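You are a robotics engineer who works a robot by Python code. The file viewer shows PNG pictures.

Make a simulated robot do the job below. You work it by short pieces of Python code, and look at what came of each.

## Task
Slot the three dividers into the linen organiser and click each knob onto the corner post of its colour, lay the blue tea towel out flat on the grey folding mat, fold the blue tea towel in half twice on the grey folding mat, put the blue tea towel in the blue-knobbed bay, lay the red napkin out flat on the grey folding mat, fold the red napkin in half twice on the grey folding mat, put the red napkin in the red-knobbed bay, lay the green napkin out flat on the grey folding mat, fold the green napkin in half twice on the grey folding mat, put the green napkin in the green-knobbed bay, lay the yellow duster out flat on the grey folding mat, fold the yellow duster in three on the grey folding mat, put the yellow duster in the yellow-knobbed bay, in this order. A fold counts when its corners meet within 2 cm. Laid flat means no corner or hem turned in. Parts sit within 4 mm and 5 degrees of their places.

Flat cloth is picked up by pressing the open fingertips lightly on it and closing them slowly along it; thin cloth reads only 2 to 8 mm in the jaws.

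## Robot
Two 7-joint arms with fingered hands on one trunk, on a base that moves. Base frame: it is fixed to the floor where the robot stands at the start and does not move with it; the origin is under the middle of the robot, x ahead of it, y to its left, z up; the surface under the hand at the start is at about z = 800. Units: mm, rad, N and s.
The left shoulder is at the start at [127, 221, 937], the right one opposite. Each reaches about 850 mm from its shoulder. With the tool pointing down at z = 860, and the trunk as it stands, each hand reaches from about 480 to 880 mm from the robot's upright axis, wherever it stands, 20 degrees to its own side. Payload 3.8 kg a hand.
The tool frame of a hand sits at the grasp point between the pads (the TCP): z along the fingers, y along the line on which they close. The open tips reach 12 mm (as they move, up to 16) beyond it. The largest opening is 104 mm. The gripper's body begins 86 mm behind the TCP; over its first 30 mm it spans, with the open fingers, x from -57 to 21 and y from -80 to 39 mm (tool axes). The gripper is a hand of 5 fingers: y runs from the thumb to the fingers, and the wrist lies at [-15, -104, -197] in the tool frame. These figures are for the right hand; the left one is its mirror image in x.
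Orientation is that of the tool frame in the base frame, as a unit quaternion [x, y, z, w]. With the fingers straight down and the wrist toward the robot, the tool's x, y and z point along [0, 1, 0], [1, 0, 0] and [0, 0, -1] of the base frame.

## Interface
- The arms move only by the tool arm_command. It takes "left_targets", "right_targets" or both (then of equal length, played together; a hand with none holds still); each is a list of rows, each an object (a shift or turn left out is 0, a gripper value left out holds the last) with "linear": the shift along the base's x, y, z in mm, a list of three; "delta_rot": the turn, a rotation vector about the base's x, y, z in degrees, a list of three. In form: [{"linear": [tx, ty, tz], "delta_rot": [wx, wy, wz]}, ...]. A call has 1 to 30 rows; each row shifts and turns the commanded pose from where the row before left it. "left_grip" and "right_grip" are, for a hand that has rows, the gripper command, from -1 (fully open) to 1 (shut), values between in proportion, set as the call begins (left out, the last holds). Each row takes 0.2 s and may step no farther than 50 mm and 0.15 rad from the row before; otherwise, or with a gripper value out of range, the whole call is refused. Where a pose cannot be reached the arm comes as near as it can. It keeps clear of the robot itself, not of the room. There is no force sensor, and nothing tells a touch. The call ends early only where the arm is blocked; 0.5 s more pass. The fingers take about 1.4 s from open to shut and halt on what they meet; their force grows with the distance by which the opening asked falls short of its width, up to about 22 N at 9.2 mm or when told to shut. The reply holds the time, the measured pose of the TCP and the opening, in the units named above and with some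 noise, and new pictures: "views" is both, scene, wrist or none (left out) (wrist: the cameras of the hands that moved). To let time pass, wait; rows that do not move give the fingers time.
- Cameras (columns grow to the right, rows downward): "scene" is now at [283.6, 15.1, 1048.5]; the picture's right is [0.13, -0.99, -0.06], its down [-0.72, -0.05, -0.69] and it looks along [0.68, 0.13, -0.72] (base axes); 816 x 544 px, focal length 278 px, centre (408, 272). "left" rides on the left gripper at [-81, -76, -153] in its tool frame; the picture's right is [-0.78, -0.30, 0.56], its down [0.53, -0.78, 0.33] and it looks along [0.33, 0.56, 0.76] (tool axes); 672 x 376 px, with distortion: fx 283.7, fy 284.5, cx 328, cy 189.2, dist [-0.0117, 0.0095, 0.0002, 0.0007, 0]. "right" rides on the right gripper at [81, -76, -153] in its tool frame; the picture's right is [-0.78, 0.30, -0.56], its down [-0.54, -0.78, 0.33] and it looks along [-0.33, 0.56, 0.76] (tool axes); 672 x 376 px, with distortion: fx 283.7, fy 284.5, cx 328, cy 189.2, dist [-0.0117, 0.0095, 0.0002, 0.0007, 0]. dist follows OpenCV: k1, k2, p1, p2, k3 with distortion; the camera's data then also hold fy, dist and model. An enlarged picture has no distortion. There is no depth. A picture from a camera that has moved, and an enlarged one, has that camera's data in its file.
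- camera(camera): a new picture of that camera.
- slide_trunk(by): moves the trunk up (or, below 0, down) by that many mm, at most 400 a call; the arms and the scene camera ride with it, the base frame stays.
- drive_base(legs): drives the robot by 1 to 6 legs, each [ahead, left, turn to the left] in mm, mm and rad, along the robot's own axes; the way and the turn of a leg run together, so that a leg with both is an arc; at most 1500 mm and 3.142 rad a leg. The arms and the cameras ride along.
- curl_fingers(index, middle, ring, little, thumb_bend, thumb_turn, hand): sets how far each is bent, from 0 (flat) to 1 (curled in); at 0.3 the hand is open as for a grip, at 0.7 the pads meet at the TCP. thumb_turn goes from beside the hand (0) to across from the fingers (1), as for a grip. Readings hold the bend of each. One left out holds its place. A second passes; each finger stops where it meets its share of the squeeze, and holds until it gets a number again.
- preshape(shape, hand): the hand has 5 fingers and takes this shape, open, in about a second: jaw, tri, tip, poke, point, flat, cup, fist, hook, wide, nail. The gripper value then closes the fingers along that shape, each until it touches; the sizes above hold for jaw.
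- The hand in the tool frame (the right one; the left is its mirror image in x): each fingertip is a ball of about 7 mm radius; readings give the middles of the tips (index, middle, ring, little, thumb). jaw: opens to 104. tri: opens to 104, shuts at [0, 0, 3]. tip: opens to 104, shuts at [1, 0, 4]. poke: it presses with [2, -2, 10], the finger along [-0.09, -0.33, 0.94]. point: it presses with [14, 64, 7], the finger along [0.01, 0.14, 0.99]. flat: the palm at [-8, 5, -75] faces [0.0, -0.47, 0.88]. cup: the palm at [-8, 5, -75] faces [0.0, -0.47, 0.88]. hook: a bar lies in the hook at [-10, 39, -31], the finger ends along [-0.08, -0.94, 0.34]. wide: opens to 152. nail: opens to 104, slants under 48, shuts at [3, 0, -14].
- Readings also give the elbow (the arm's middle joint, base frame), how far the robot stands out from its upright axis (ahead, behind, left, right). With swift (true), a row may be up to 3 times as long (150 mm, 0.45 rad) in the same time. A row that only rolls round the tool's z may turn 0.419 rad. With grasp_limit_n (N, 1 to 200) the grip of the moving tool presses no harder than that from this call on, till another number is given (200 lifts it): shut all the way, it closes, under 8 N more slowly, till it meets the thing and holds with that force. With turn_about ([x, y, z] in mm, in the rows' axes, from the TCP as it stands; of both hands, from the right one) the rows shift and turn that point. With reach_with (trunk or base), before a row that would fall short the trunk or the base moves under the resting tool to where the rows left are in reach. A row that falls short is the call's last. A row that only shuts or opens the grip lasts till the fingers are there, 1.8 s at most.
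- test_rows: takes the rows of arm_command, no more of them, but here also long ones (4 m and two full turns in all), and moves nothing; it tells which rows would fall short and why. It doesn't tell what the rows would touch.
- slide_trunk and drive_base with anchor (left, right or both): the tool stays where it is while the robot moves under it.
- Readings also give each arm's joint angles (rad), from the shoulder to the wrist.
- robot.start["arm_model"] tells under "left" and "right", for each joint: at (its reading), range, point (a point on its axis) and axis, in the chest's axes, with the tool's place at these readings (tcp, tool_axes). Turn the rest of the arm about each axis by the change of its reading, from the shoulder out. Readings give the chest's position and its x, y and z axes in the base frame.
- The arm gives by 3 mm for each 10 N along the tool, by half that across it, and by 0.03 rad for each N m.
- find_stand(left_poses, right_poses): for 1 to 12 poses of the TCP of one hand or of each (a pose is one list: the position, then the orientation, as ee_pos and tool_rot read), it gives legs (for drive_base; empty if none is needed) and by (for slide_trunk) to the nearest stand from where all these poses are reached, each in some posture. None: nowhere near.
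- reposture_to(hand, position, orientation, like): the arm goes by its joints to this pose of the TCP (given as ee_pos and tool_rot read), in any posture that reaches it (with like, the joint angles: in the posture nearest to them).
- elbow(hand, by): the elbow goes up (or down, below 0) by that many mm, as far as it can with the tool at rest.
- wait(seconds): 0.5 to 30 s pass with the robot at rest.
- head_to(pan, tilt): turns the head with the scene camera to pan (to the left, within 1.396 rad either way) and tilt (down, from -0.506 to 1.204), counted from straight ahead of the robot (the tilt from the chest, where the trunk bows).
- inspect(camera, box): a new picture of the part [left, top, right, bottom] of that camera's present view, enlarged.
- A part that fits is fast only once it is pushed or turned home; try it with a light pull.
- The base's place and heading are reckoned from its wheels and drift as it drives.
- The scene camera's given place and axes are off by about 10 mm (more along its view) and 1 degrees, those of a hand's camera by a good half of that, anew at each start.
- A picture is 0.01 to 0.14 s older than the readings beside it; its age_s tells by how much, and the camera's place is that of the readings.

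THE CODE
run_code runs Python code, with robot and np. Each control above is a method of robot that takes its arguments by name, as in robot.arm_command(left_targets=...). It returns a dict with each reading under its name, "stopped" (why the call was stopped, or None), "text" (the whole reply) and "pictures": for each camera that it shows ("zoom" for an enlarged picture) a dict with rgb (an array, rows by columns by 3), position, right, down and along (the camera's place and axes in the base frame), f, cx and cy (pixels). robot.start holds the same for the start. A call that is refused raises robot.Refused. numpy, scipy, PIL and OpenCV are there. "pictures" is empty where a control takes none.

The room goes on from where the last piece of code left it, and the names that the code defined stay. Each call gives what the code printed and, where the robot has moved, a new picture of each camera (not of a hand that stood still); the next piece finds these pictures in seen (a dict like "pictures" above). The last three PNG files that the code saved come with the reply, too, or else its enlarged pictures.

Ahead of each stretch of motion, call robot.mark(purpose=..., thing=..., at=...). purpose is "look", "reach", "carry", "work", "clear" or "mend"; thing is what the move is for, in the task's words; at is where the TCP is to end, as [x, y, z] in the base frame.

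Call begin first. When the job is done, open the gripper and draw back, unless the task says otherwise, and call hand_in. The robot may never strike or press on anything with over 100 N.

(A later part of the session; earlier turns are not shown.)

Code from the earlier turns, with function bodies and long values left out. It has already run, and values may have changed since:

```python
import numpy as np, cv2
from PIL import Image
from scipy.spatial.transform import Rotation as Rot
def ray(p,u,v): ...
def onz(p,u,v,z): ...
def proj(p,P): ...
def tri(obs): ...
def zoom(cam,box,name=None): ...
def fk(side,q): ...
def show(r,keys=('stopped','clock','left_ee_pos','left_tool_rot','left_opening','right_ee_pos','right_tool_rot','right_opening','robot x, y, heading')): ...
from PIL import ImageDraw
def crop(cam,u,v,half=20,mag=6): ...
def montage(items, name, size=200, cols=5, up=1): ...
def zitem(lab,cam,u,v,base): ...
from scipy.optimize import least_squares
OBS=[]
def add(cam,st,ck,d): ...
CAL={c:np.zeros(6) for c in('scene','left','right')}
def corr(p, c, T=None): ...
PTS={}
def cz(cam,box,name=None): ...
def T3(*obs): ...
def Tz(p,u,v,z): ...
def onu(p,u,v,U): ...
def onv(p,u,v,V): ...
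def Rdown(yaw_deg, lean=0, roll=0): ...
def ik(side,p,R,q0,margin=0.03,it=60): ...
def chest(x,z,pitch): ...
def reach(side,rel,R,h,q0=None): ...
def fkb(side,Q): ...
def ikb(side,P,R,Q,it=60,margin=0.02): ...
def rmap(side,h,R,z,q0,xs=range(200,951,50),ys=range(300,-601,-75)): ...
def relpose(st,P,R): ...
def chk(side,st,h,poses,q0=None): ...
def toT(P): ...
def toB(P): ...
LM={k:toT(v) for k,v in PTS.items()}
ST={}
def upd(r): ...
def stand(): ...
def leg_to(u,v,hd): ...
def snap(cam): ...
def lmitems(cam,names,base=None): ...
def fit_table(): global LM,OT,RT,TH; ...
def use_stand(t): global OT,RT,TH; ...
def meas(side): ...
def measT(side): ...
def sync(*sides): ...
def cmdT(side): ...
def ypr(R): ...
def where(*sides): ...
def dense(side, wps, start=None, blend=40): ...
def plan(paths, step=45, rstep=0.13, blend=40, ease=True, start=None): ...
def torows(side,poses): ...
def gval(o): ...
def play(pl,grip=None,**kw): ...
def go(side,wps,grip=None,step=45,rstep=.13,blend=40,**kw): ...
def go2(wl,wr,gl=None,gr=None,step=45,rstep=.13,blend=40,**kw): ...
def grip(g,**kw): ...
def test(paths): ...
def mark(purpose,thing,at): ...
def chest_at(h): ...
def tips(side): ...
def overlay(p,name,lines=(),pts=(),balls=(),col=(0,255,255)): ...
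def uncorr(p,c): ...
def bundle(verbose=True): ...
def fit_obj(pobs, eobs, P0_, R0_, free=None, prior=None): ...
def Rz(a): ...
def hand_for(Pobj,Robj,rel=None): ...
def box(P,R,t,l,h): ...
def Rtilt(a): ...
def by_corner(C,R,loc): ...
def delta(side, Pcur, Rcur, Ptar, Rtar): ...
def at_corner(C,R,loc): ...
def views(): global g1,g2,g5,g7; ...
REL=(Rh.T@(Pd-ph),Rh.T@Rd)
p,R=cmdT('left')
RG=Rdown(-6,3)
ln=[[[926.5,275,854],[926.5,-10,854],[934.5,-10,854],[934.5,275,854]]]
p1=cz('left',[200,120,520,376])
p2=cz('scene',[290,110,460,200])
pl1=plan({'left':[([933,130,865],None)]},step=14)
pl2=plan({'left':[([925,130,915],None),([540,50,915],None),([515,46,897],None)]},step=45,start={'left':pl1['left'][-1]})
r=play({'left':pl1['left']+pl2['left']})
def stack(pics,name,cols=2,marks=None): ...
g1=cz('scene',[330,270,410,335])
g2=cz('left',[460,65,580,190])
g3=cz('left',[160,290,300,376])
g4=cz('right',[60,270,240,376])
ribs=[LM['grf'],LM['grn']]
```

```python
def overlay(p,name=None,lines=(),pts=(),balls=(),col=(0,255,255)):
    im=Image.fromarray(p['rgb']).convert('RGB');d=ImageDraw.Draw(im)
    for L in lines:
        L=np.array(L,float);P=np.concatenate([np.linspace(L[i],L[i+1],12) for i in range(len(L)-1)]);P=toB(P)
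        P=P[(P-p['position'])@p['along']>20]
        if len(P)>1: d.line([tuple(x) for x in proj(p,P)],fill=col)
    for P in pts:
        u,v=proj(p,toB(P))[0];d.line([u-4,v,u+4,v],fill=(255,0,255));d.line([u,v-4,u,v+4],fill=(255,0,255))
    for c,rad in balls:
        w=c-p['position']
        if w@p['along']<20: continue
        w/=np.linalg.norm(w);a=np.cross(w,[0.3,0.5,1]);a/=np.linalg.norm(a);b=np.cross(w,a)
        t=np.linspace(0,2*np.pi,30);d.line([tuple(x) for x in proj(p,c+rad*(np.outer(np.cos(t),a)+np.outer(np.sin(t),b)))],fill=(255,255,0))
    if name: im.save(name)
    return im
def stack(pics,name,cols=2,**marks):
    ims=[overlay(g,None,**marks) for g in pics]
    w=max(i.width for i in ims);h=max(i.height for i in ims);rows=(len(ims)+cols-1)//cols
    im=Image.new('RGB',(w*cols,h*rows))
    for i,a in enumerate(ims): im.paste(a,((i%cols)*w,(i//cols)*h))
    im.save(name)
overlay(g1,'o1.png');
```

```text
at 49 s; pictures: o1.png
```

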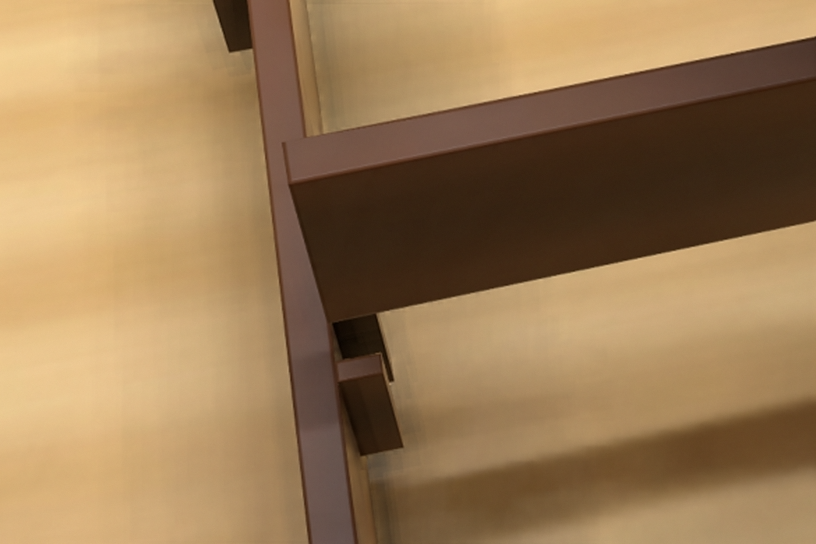

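```python
def raw(p,cam): return uncorr(p,CAL[cam])
RAWS={n:(c,dict(raw(globals()[n],c),rgb=globals()[n]['rgb'])) for n,c in dict(g1='scene',g2='left',g3='left',g4='right').items()}
add('left',1,raw(g2,'left'),dict(grf=(330,215),grn=(379,254)));add('right',1,raw(g4,'right'),dict(grf=(423,229),grn=(412,278)))
add('scene',1,raw(g1,'scene'),dict(Lrn=(360,367)));add('left',1,raw(g3,'left'),dict(Lrn=(393,250)))
T=bundle();fit_table();use_stand(T[1])
for n,(c,p) in RAWS.items(): globals()[n]=corr(p,CAL[c])
for k in('g','r','b','y','gl','gr','gn','gf','Lrn','grn'):print(k,LM[k])
t_,l_,h_=4.0,142,41.5
TB=((t_,l_,0),(t_,-l_,0));BF=((-t_,l_,-h_),(-t_,-l_,-h_));TF=((-t_,l_,0),(-t_,-l_,0))
po=[(g1,282,143,(t_,l_,0)),(g1,290,183,(-t_,l_,0)),(g1,329,323,(-t_,l_,-h_)),(g2,309,18,(t_,-l_,0)),(g2,348,41,(-t_,-l_,0)),(g2,360,181,(-t_,-l_,-h_)),(g3,99,274,(-t_,l_,0)),(g3,308,267,(-t_,l_,-h_)),(g4,462,239,(t_,-l_,0)),(g4,460,266,(-t_,-l_,0))]
eo=[(g1,815,37,*TB),(g1,815,221,*BF),(g4,0,253,*TB),(g4,0,284,*TF)]
Pd,Rd=fit_obj(po,eo,np.array([513,48,912.]),np.eye(3),free=[5,2,3])
for b in(1,-1): print('bottom end',Pd+Rd@[0,b*l_,-h_])
print('long face',Tz(g1,342,420,853.5),'wall',Tz(g4,449,170,856),Tz(g4,415,340,856))
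```

```text
rms 0.4918578252783806
{'scene': array([ -7.07,  -5.15,  -5.14, -25.95,   1.66, -11.5 ]), 'left': array([ -0.81,  -1.37,  -4.81,  -3.06,  -6.11, -11.14]), 'right': array([-0.39, -6.98,  1.96, -3.98,  9.18,  6.31])} {1: array([-2.56, -1.92, -0.12]), 0: None}
  big ('left', 0, 'r') [ 0.89 -2.18]
  big ('left', 1, 'r') [-1.47  0.34]
  big ('left', 1, 'b') [-1.54  1.56]
tips [[-0.2, -0.1], [1.3, -0.3], [0.4, -0.8], [-1.1, 0.3], [-0.3, 0.0]]
g [390.03 416.03 867.73]
r [830.04 415.98 867.68]
b [830.24 -94.1  867.8 ]
y [390.22 -93.81 867.68]
gl [610.05 411.96 853.75]
gr [513.57 -90.29 853.67]
gn [394.22 196.18 853.69]
gf [826.35 196.   853.72]
Lrn [506.88 187.79 854.65]
grn [506.24 -90.2  853.7 ]
fit rms 0.21 max 0.73 P [513.7  48.4 914.5] zyx [1.72 0.2  0.58] [-0.86 -0.04  1.26]
bottom end [509.28 190.71 874.39]
bottom end [517.79 -93.15 871.53]
long face [497.58 192.02 853.5 ] wall [541.53 -93.48 856.  ] [486.49 -95.24 856.  ]
at 49 s; pictures: none, as the robot has not moved
```

```python
def Rx(a): return Rot.from_euler('x',a,degrees=True).as_matrix()
def Ry(a): return Rot.from_euler('y',a,degrees=True).as_matrix()
def held(side='left'):
    ph,Rh=measT(side);return ph+Rh@REL[0],Rh@REL[1]
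def setrel(P,R,side='left'):
    global REL
    ph,Rh=measT(side);REL=(Rh.T@(P-ph),Rh.T@R)
RC=(0,-l_,-h_);setrel(Pd,Rd)
mark('work','middle divider',[515,47,837])
w=delta('left',Pd,Rd,*at_corner([513.6,-92,857],Rx(2),RC))
r=go('left',[w],step=7,rstep=.015);where('left');Pd,Rd=held()
for b in(1,-1): print('bottom end',Pd+Rd@[0,b*l_,-h_])
def views():
    global g1,g2,g3,g4
    g1=cz('scene',[330,275,410,335]);g2=cz('left',[450,65,570,190]);g3=cz('left',[160,290,300,376]);g4=cz('right',[110,310,222,373])
    bx=box(Pd,Rd,t_,l_,h_);overlay(g1,'o1.png',bx);stack([g2,g3],'o2.png',1,lines=bx,pts=ribs);overlay(g4,'o3.png',bx,pts=ribs)
ribs=[LM['grf'],LM['grn']];views()
```

```text
left T [515.2  47.  886.4] ypr [-7.7  3.1  1.3] cmd [514.6  46.2 885.9] open 0.6 elbow [ 509.  340. 1233.] q [2.325, 0.199, -2.004, 2.152, 1.248, -1.391, 2.149]
bottom end [512.84 191.19 866.25]
bottom end [514.39 -92.7  858.33]
at 50 s; pictures: scene, left, o1.png, o2.png, o3.png
```

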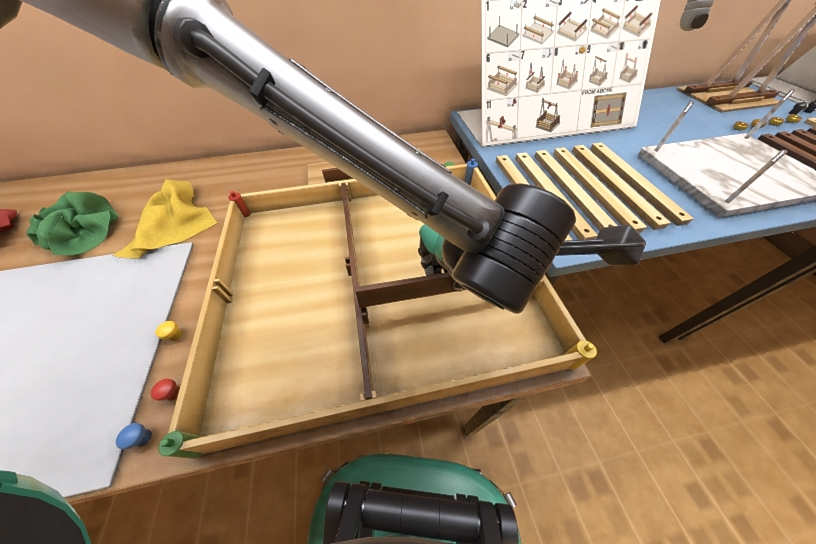

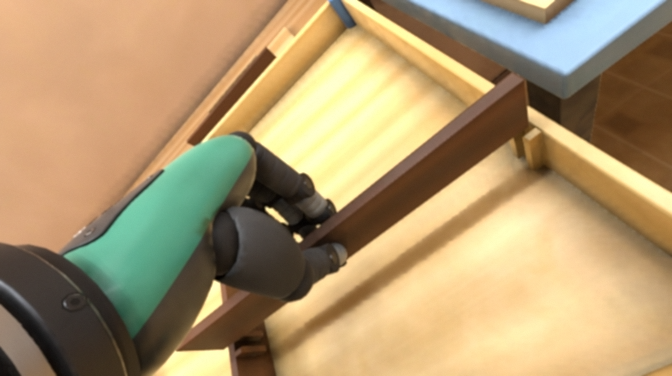

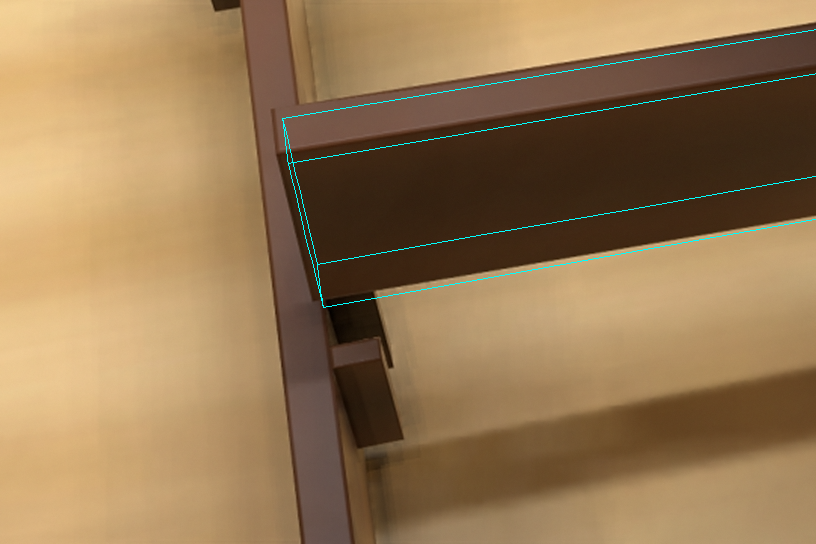

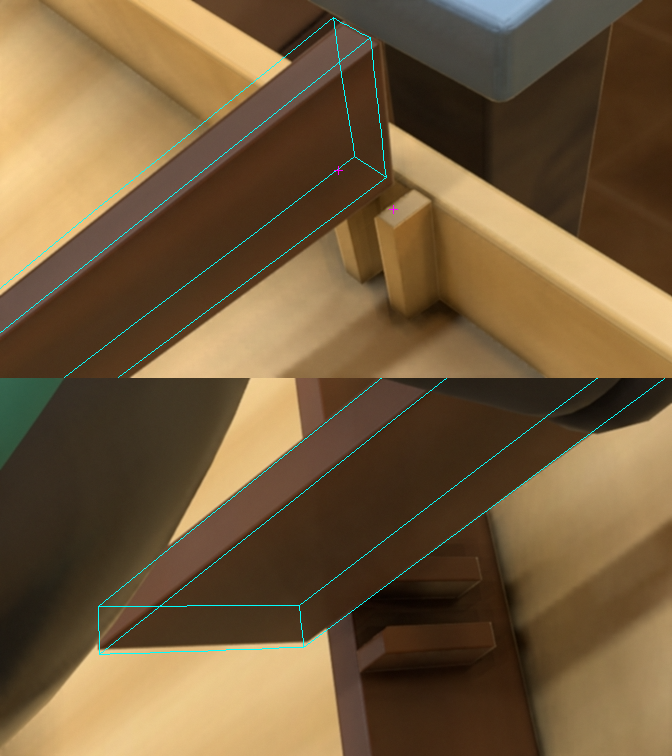

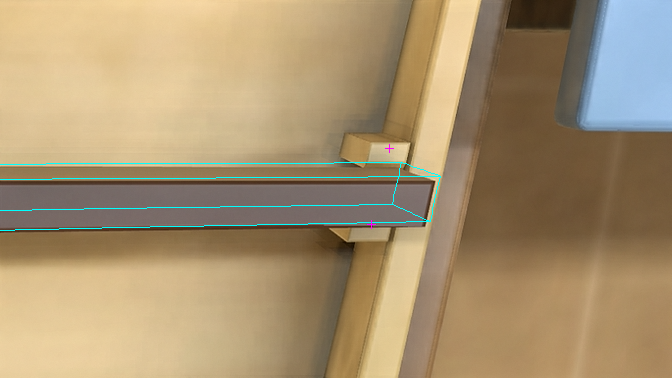

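```python
p,R=cmdT('left')
r=go('left',[(p+[-.4,0,-7],None),(p+[-.4,-1.6,-9],None),(p+[-.4,-1.6,-24],Rx(-1.6)@R)],step=4,rstep=.015,blend=0);where('left');Pd,Rd=held()
for b in(1,-1): print('bottom end',Pd+Rd@[0,b*l_,-h_])
views()
```

```text
left T [516.   46.7 863.4] ypr [-7.8  3.4  0.2] cmd [514.2  44.6 861.9] open 0.5 elbow [ 521.  341. 1211.] q [2.25, 0.204, -2.012, 2.161, 1.155, -1.412, 2.192]
bottom end [514.17 190.5  840.42]
bottom end [514.78 -93.49 838.08]
at 52 s; pictures: scene, left, o1.png, o2.png, o3.png
```

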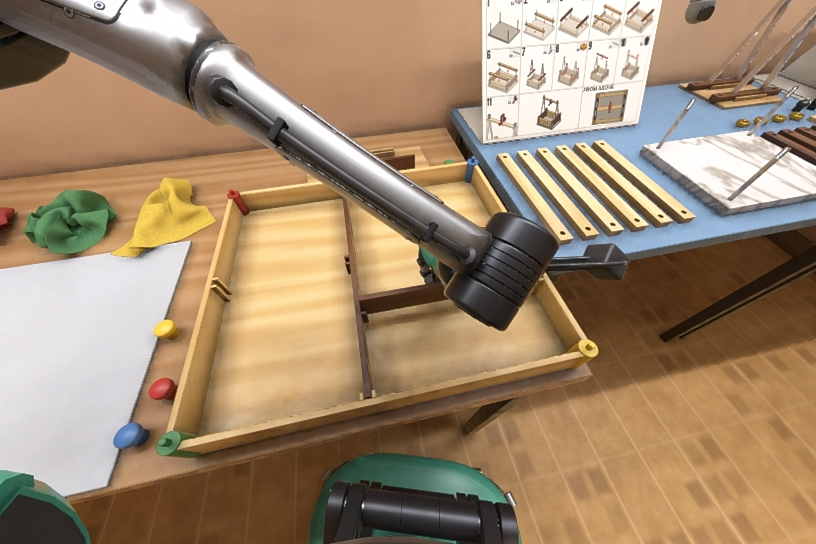

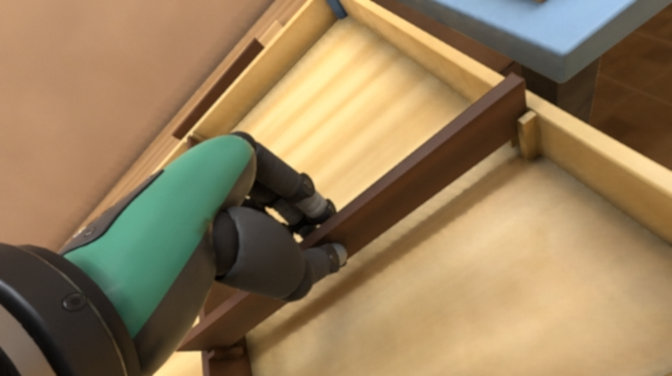

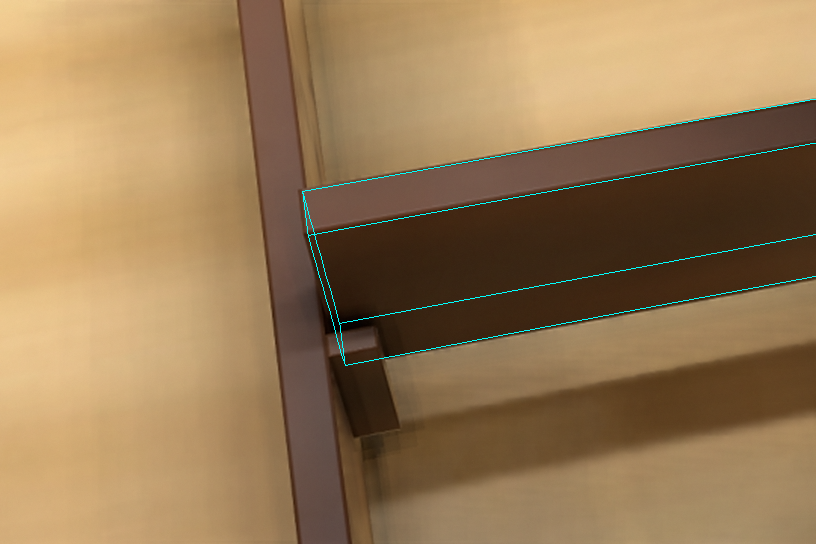

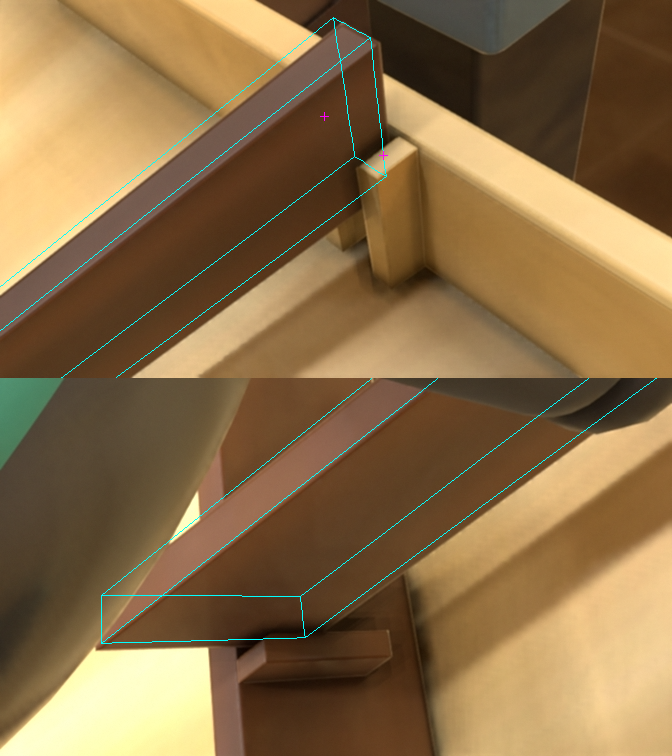

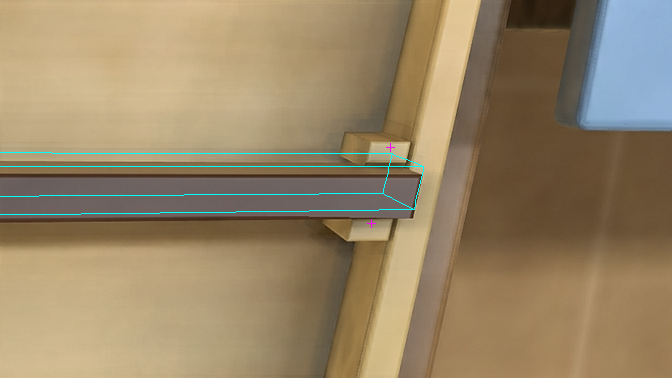

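```python
p,R=cmdT('left')
r=go('left',[(p+[0,0.4,-32],Rx(-.3)@R)],step=8,blend=0);where('left')
Pd=np.array([513.8,48.9,854]);Rd=np.eye(3);views()
print(measT('left')[0]-cmdT('left')[0])
```

```text
left T [513.7  45.4 836.4] ypr [-7.5  3.6 -0.6] cmd [514.2  45.  829.9] open 0.6 elbow [ 537.  340. 1169.] q [2.112, 0.222, -2.004, 2.149, 1.031, -1.47, 2.203]
[-0.47  0.41  6.48]
at 54 s; pictures: scene, left, o1.png, o2.png, o3.png
```

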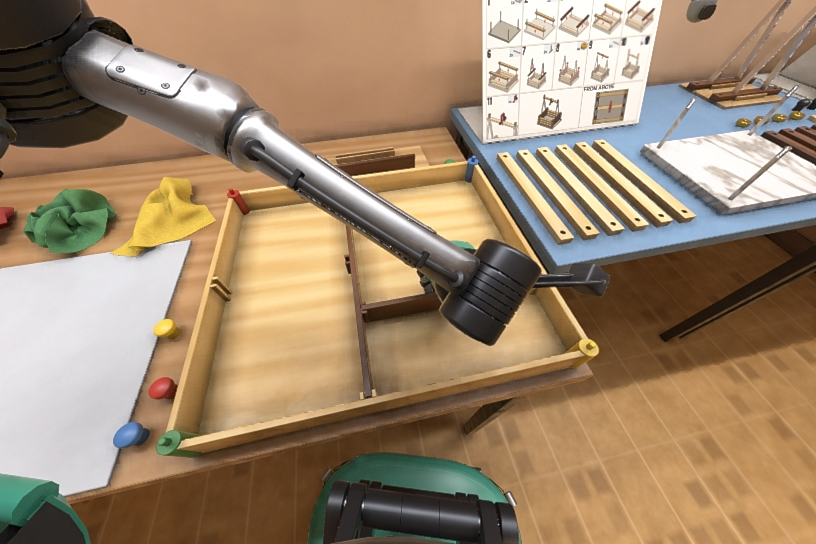

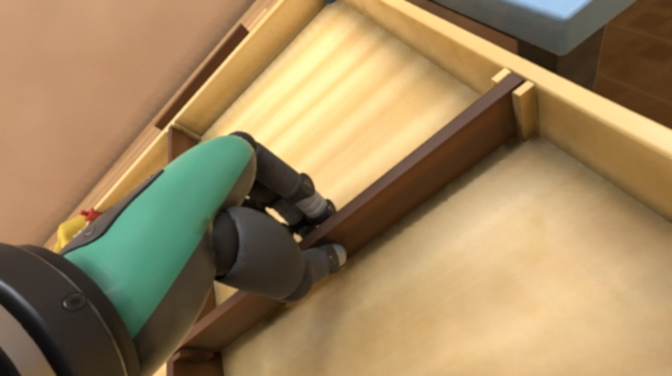

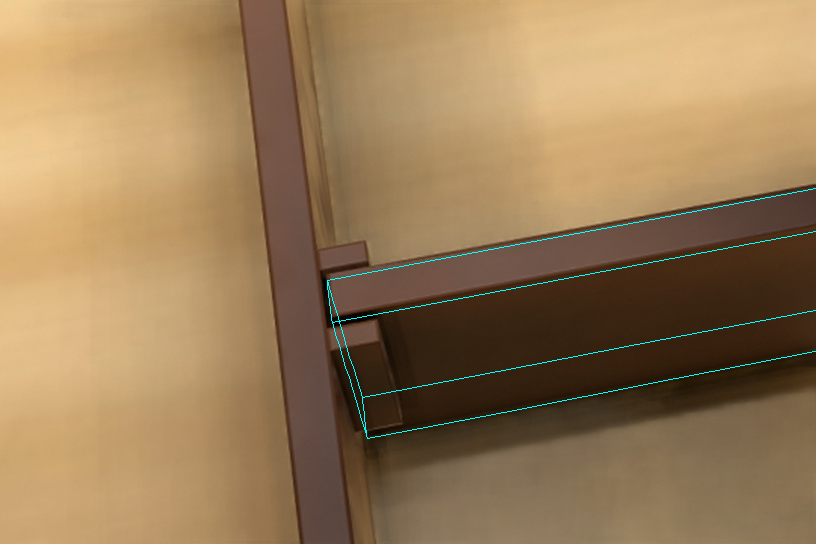

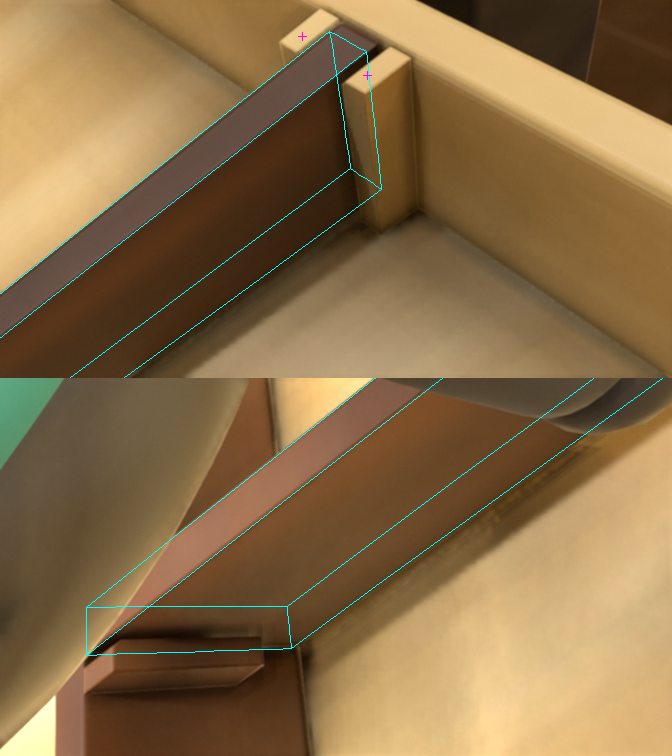

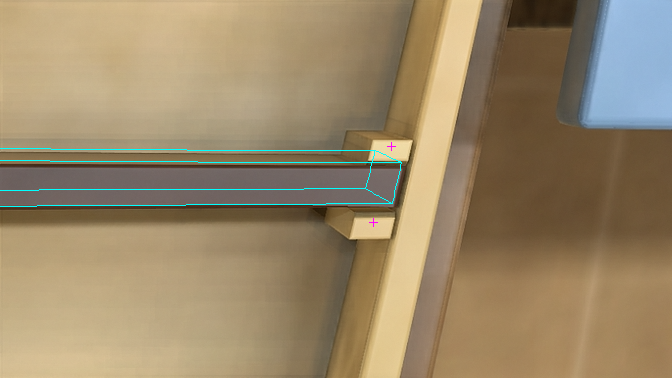

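```python
p,R=cmdT('left')
mark('clear','middle divider',p+[0,0,70])
r=go('left',[(p+[0,0,5],None)],grip=30);r=grip({'left':30})
RG=Rdown(-7.5,3.3)
mark('reach','short divider',[890,131,837])
a=plan({'left':[(p+[0,0,75],None),([890,131,905],RG),([890,131,865],RG)]},blend=25)['left']
b=plan({'left':[([890,131,837],RG)]},step=14,start={'left':a[-1]})['left']
r=play({'left':a+b});where('left')
r=grip({'left':0});print(r['left_fingertips'])
mark('carry','short divider',[612,306,890])
a=plan({'left':[([890,131,865],None)]},step=14)['left']
b=plan({'left':[([885,135,915],None),([630,296,915],None),([611.5,306,890],None)]},step=45,start={'left':a[-1]})['left']
r=play({'left':a+b});where('left');print(r['left_fingertips'])
```

```text
left T [891.4 132.3 837.4] ypr [-7.8  3.4  0.3] cmd [890. 131. 837.] open 28.3 elbow [ 553.  386. 1109.] q [1.887, 0.393, -2.016, 1.021, 1.246, -0.834, 1.059]
[[-1.8, 5.6, 4.5], [10.7, 4.1, 3.5], [27.6, 2.0, -0.6], [42.6, 2.3, -13.8], [-0.8, -11.4, 2.3]]
left T [617.9 305.8 893.8] ypr [-7.8  3.3  0.2] cmd [611.5 306.  890. ] open 0.5 elbow [ 400.  646. 1109.] q [2.25, 1.468, -2.093, 2.506, 0.88, -1.286, 1.325]
[[-4.2, 6.8, 4.5], [10.0, 4.4, 2.9], [26.7, 0.7, -0.3], [41.9, 1.0, -12.1], [0.9, -11.7, 2.0]]
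at 65 s; pictures: scene, left
```

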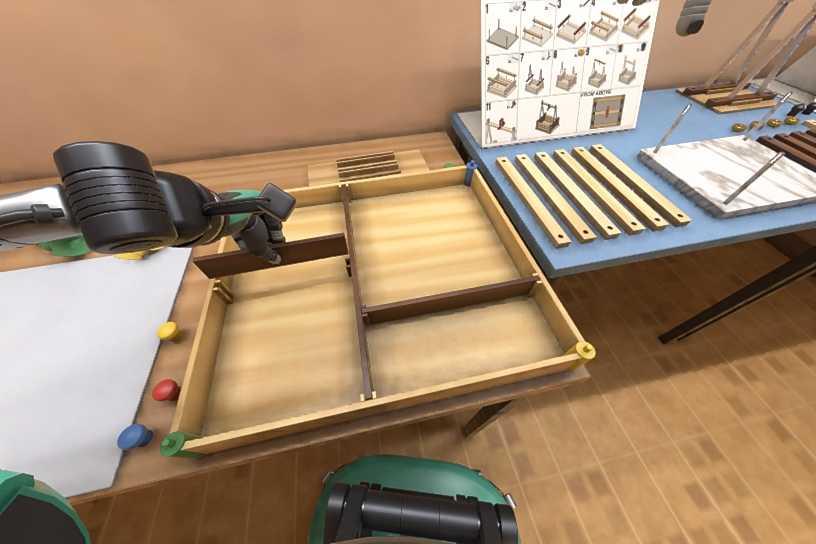

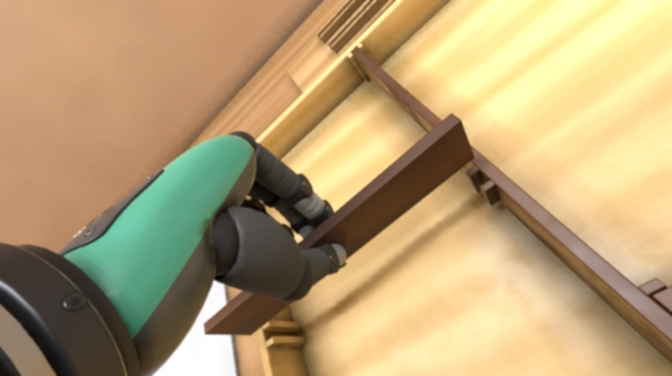

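```python
q=np.array(ST['left_joint angles'])
for h in(125,150,175,200,250):
    e,Q,el=chk('left',stand(),h,[([611,306,890],RG),([611,306,830],RG)],q);print(h,e.round(),Q[0],Q[1])
```

```text
125 [8. 0.] [ 2.3   1.45 -2.16  2.49  0.89 -1.28  1.33] [ 2.11  1.44 -2.22  2.49  0.63 -1.19  1.46]
150 [0. 0.] [ 2.16  1.44 -2.17  2.48  0.76 -1.23  1.4 ] [ 2.04  1.37 -2.27  2.42  0.55 -1.13  1.54]
175 [0. 0.] [ 2.09  1.39 -2.23  2.43  0.67 -1.17  1.46] [ 1.96  1.3  -2.32  2.36  0.47 -1.08  1.63]
200 [0. 0.] [ 2.02  1.33 -2.28  2.38  0.6  -1.12  1.53] [ 1.89  1.23 -2.36  2.29  0.41 -1.04  1.71]
250 [0. 0.] [ 1.89  1.21 -2.36  2.27  0.47 -1.03  1.68] [ 1.75  1.09 -2.4   2.14  0.3  -0.97  1.86]
at 65 s; pictures: none, as the robot has not moved
```

```python
mark('carry','short divider',[611,306,890])
r=upd(robot.slide_trunk(by=50,anchor='left'));sync();where('left');print(r['chest position'],r['chest axes'][0])
ribs=[LM['glf'],LM['gln']]
def around(cam,P,w):
    b=snap(cam);u,v=proj(b,toB(P))[0];W,H=(816,544) if cam=='scene' else (672,376);h=w*H/W
    l=min(max(u-w/2,0),W-w);t=min(max(v-h/2,0),H-h);return cz(cam,[l,t,l+w,t+h])
def sv():
    global g1,g2,g3,g4
    g1=around('scene',[612,410,875],100);g4=around('scene',[612,205,875],100);g2=around('left',[612,203,865],170);g3=around('left',[612,410,875],170)
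sv();overlay(g1,'o1.png',pts=ribs);overlay(g4,'o2.png');stack([g2,g3],'o3.png',1,pts=ribs)
```

```text
left T [617.7 306.  893.4] ypr [-7.8  3.1  0.2] cmd [617.7 306.  893.4] open 0.4 elbow [ 406.  641. 1169.] q [2.222, 1.365, -2.321, 2.423, 0.726, -1.159, 1.45]
[192.7, 151.1, 1152.0] [0.814, -0.5631, -0.1425]
at 66 s; pictures: scene, right, o1.png, o2.png, o3.png
```

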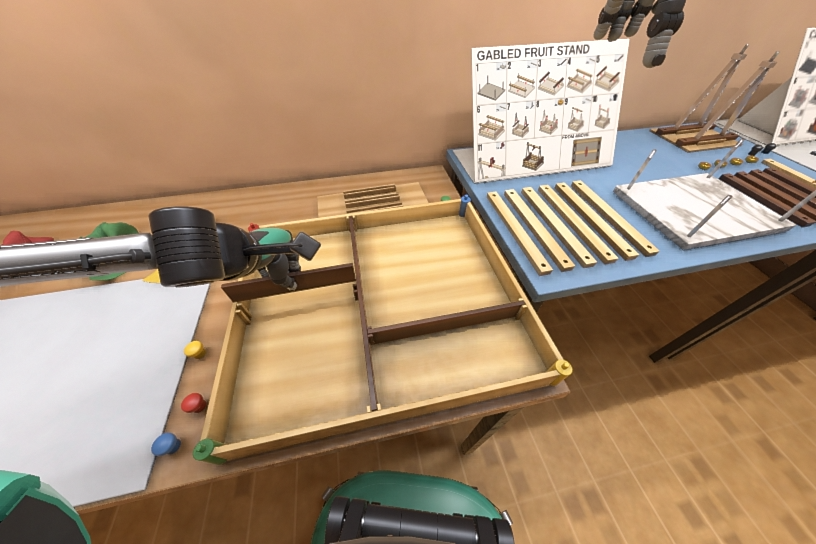

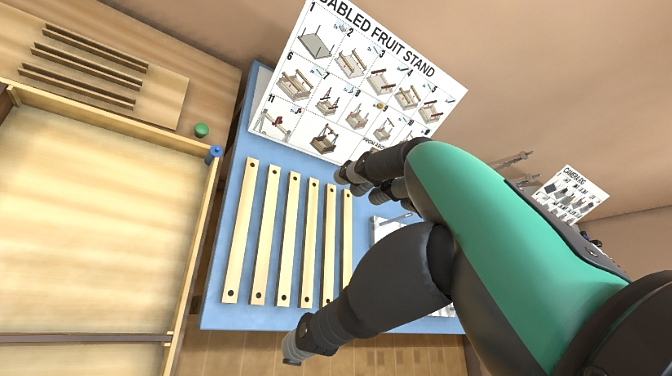

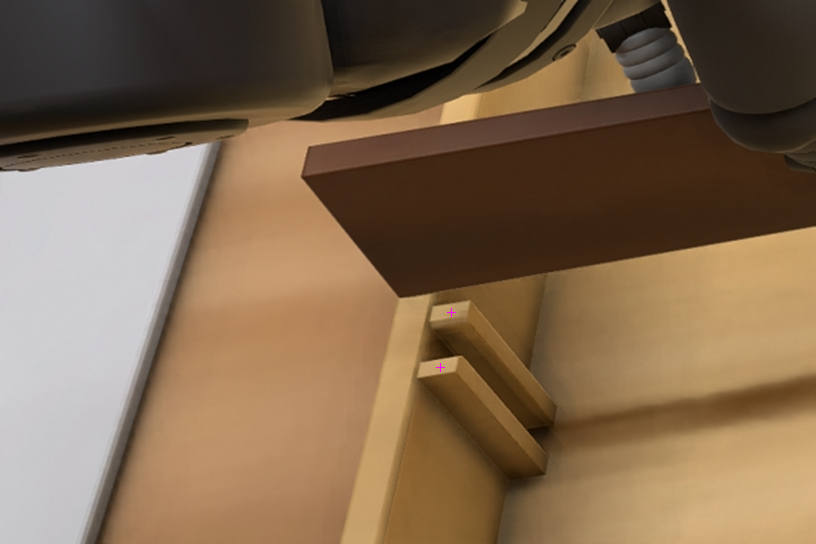

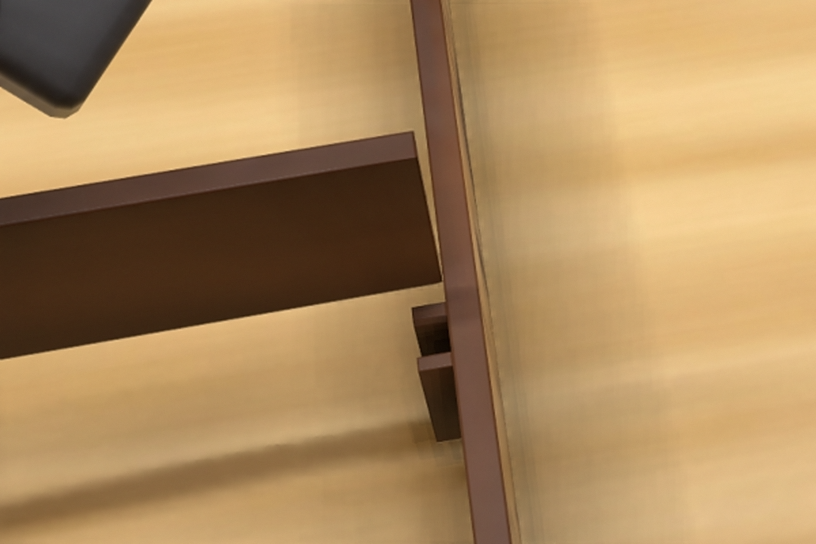

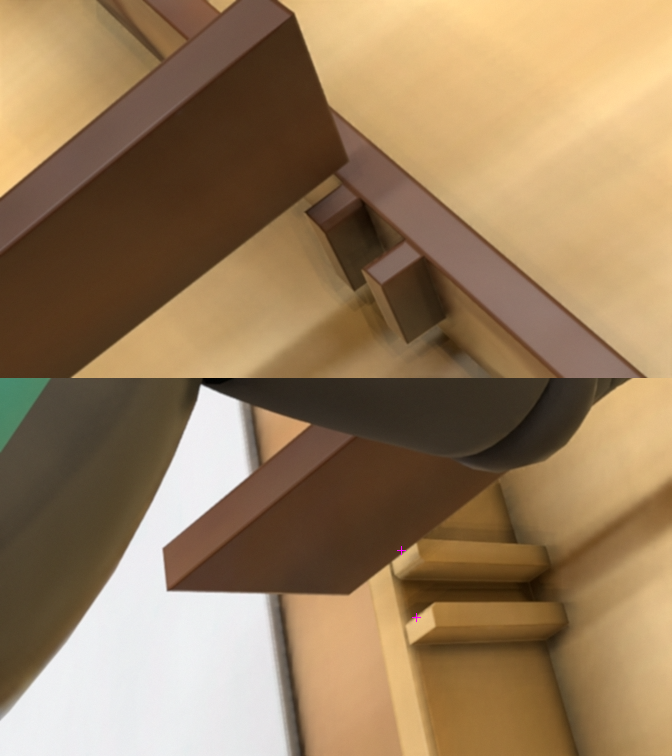

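```python
def fixcam(obs,sp=1.0,sr=4.0):
    # obs: (pic,u,v,P_table) all from one camera pose -> small correction
    def f(c):
        out=[]
        for p,u,v,P in obs:
            q=corr(p,c);X=toB(P);out+=list((proj(q,X)[0]-[u,v])/q['f']*((X-q['position'])@q['along'])/.3)
        return np.concatenate([out,c[:3]/sp,c[3:]/sr])
    so=least_squares(f,np.zeros(6));return so.x
Llf=Tz(g4,429,312,854.3);Lln=Tz(g4,435,362,854.3);print(Llf,Lln)
c=fixcam([(g3,407,184,LM['glf']),(g3,422,245,LM['gln']),(g2,333,204,Llf),(g2,393,262,Lln)]);print(c)
g2c,g3c=corr(g2,c),corr(g3,c)
t_,l_,h_=4.0,107,41.5
po=[(g1,309,146,(t_,l_,0)),(g1,302,177,(-t_,l_,0)),(g1,399,297,(-t_,l_,-h_)),(g4,413,131,(t_,-l_,0)),(g4,416,157,(-t_,-l_,0)),(g4,441,282,(-t_,-l_,-h_)),(g2c,294,14,(-t_,-l_,0)),(g2c,348,161,(-t_,-l_,-h_)),(g3c,163,171,(t_,l_,0)),(g3c,167,212,(-t_,l_,0)),(g3c,349,217,(-t_,l_,-h_))]
Pd,Rd=fit_obj(po,[],np.array([613,308,912.]),np.eye(3),free=[5,2,3])
for b in(1,-1): print('bottom end',Pd+Rd@[0,b*l_,-h_])
print('long face',Tz(g4,456,400,854),'wall',Tz(g1,405,440,856))
```

```text
[618.09 204.17 854.3 ] [603.26 204.04 854.3 ]
[-0.76 -0.44  0.99  3.04 -2.65  0.82]
fit rms 0.15 max 0.42 P [617.  305.8 911.5] zyx [1.62 0.27 1.06] [-0.11  0.03  1.26]
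bottom end [613.73 413.54 871.96]
bottom end [619.74 199.66 868.01]
long face [591.78 200.32 854.  ] wall [583.4  414.69 856.  ]
at 66 s; pictures: none, as the robot has not moved
```

```python
RC=(0,-l_,-h_);setrel(Pd,Rd)
mark('work','short divider',[611,308,837])
w=delta('left',Pd,Rd,*at_corner([610.6,202.5,857],Rx(2.2),RC))
r=go('left',[w],step=7,rstep=.015);where('left');Pd,Rd=held()
for b in(1,-1): print('bottom end',Pd+Rd@[0,b*l_,-h_])
def views():
    sv();bx=box(Pd,Rd,t_,l_,h_);rb=ribs+[Llf,Lln];stack([g1,g4],'o1.png',1,lines=bx,pts=rb);stack([g2,g3],'o2.png',1,lines=bx,pts=rb)
views()
```

```text
left T [611.5 307.6 885.5] ypr [-9.2  3.2  1.1] cmd [611.4 308.4 884.5] open 0.4 elbow [ 404.  642. 1159.] q [2.155, 1.386, -2.285, 2.44, 0.686, -1.162, 1.431]
bottom end [610.17 415.52 865.68]
bottom end [611.31 201.64 858.5 ]
at 67 s; pictures: scene, left, o1.png, o2.png
```

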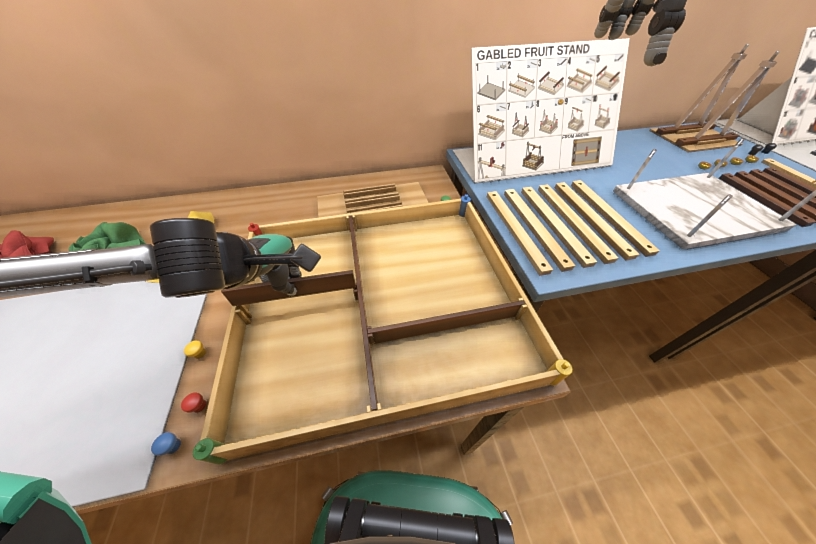

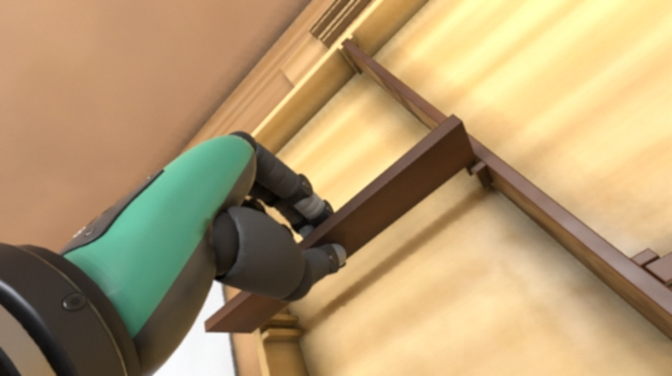

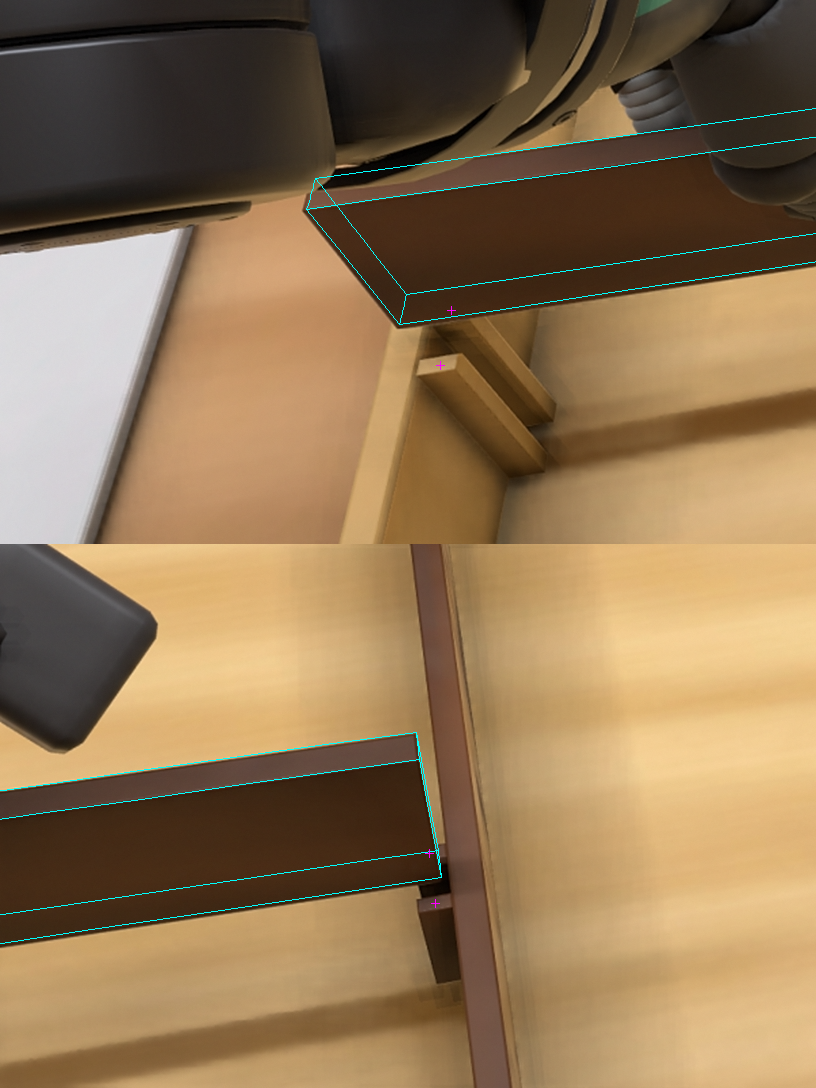

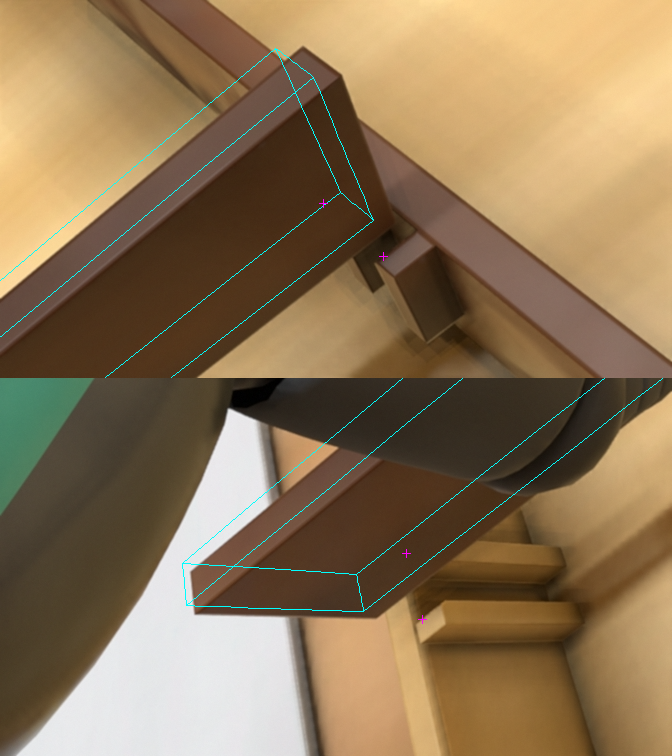

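```python
PTS['Llf']=PTS['Lrn']*1;PTS['Lln']=PTS['Lrn']*1
add('left',1,raw(g2,'left'),dict(Lln=(409,254)));add('left',1,raw(g3,'left'),dict(gln=(430,245)));add('scene',1,raw(g4,'scene'),dict(Lln=(435,360)))
del PTS['Llf'],PTS['Lln']
p,R=cmdT('left')
r=go('left',[(p+[-.3,0,-8],None),(p+[-.3,-1.1,-9],None),(p+[-.3,-1.1,-24],Rx(-1.9)@R)],step=4,rstep=.015,blend=0);where('left');Pd,Rd=held()
for b in(1,-1): print('bottom end',Pd+Rd@[0,b*l_,-h_])
views()
```

```text
left T [612.3 306.4 862.1] ypr [-9.   3.4 -0.5] cmd [611.1 307.3 860.5] open 0.8 elbow [ 402.  643. 1146.] q [1.957, 1.401, -2.169, 2.417, 0.592, -1.119, 1.464]
bottom end [610.81 413.71 839.36]
bottom end [612.13 199.72 837.99]
at 69 s; pictures: scene, left, o1.png, o2.png
```

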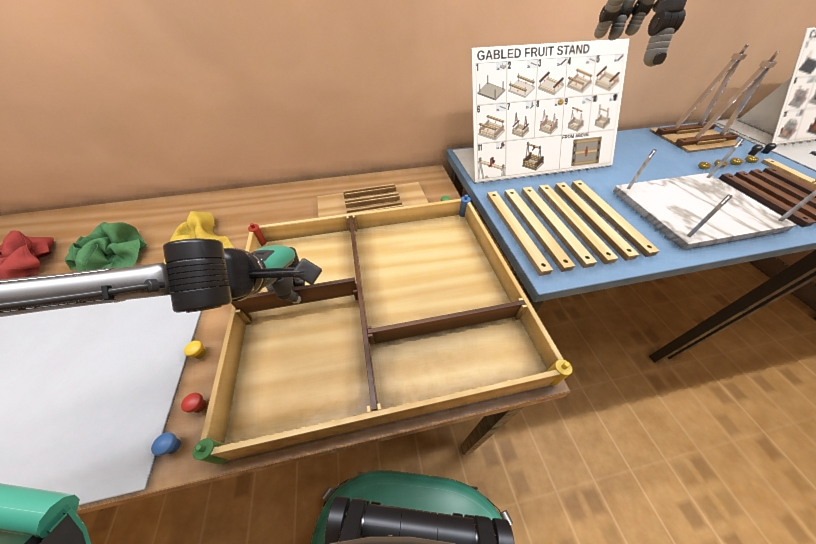

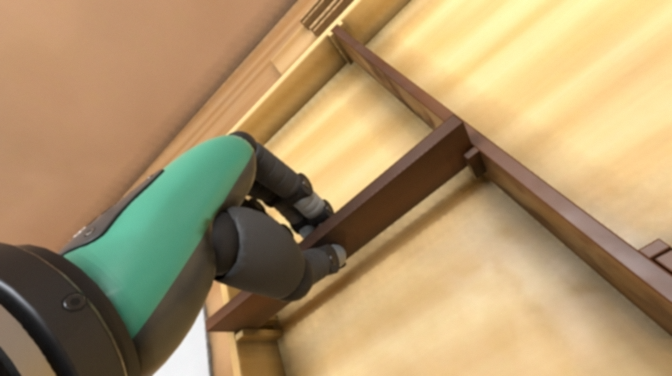

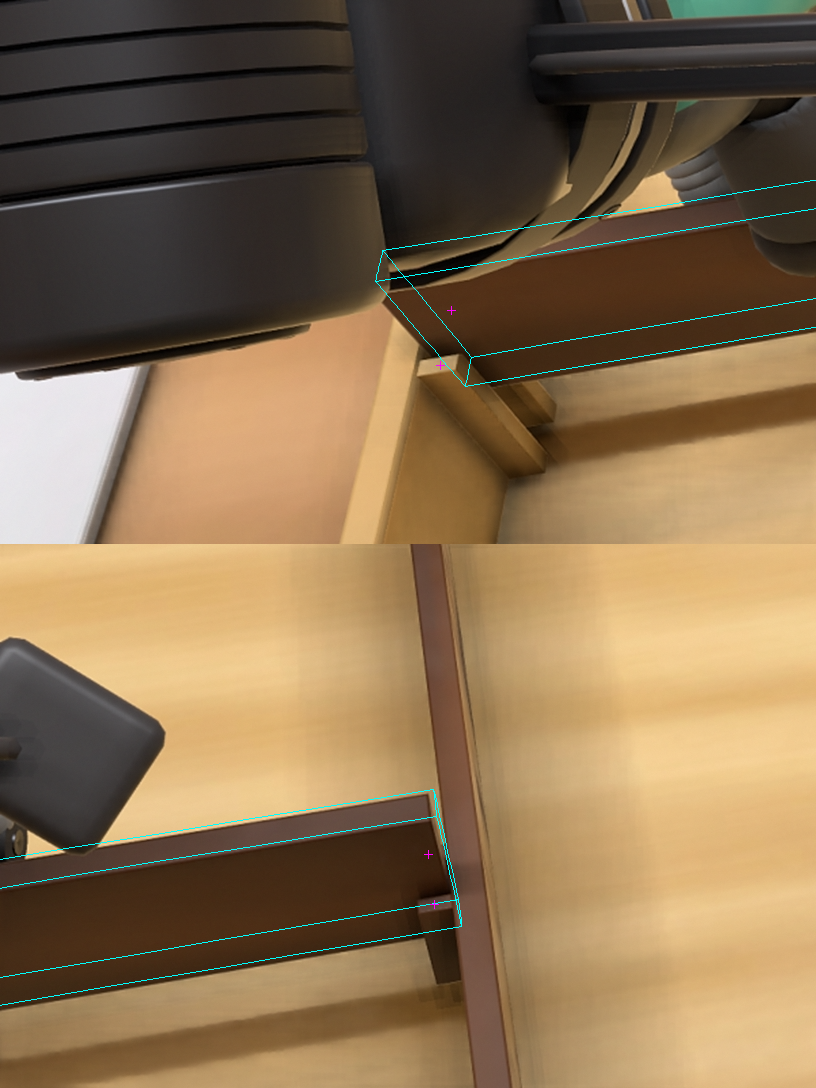

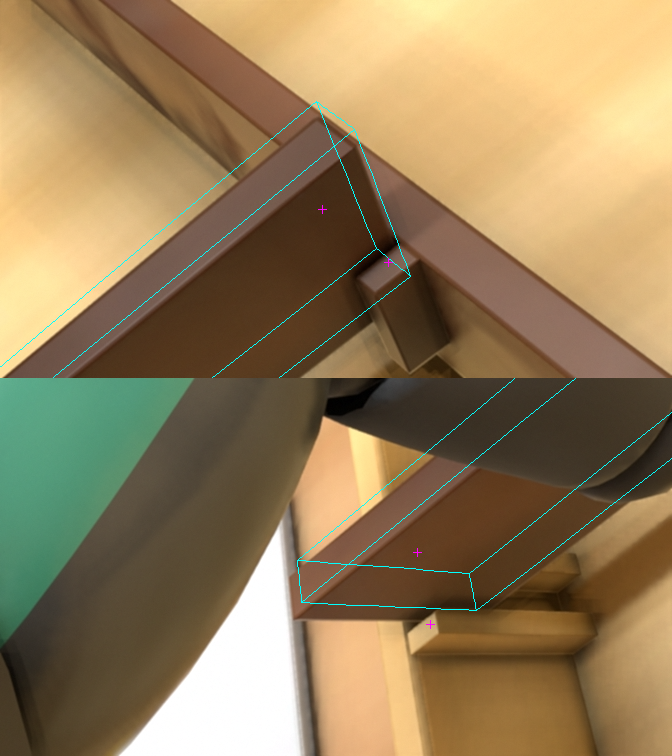

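```python
OBS=OBS[:-3]
p,R=cmdT('left')
r=go('left',[(p+[0,0.5,-31],None)],step=8,blend=0);where('left')
Pd=np.array([610.3,308,854]);Rd=np.eye(3);views()
d=measT('left')[0]-cmdT('left')[0];print(d)
if 3<d[2]<10:
    p,R=cmdT('left');mark('clear','short divider',p+[0,0,110])
    r=go('left',[(p+[0,0,5],None)],grip=34);r=grip({'left':34})
    r=go('left',[(p+[0,0,50],None),(p+[25,40,110],None)])
```

```text
left T [611.2 306.9 834.8] ypr [-9.1  3.7 -0.4] cmd [611.1 307.8 829.5] open 1.2 elbow [ 409.  636. 1141.] q [1.881, 1.365, -2.192, 2.379, 0.492, -1.08, 1.534]
[ 0.14 -0.84  5.29]
at 73 s; pictures: scene, left, o1.png, o2.png
```

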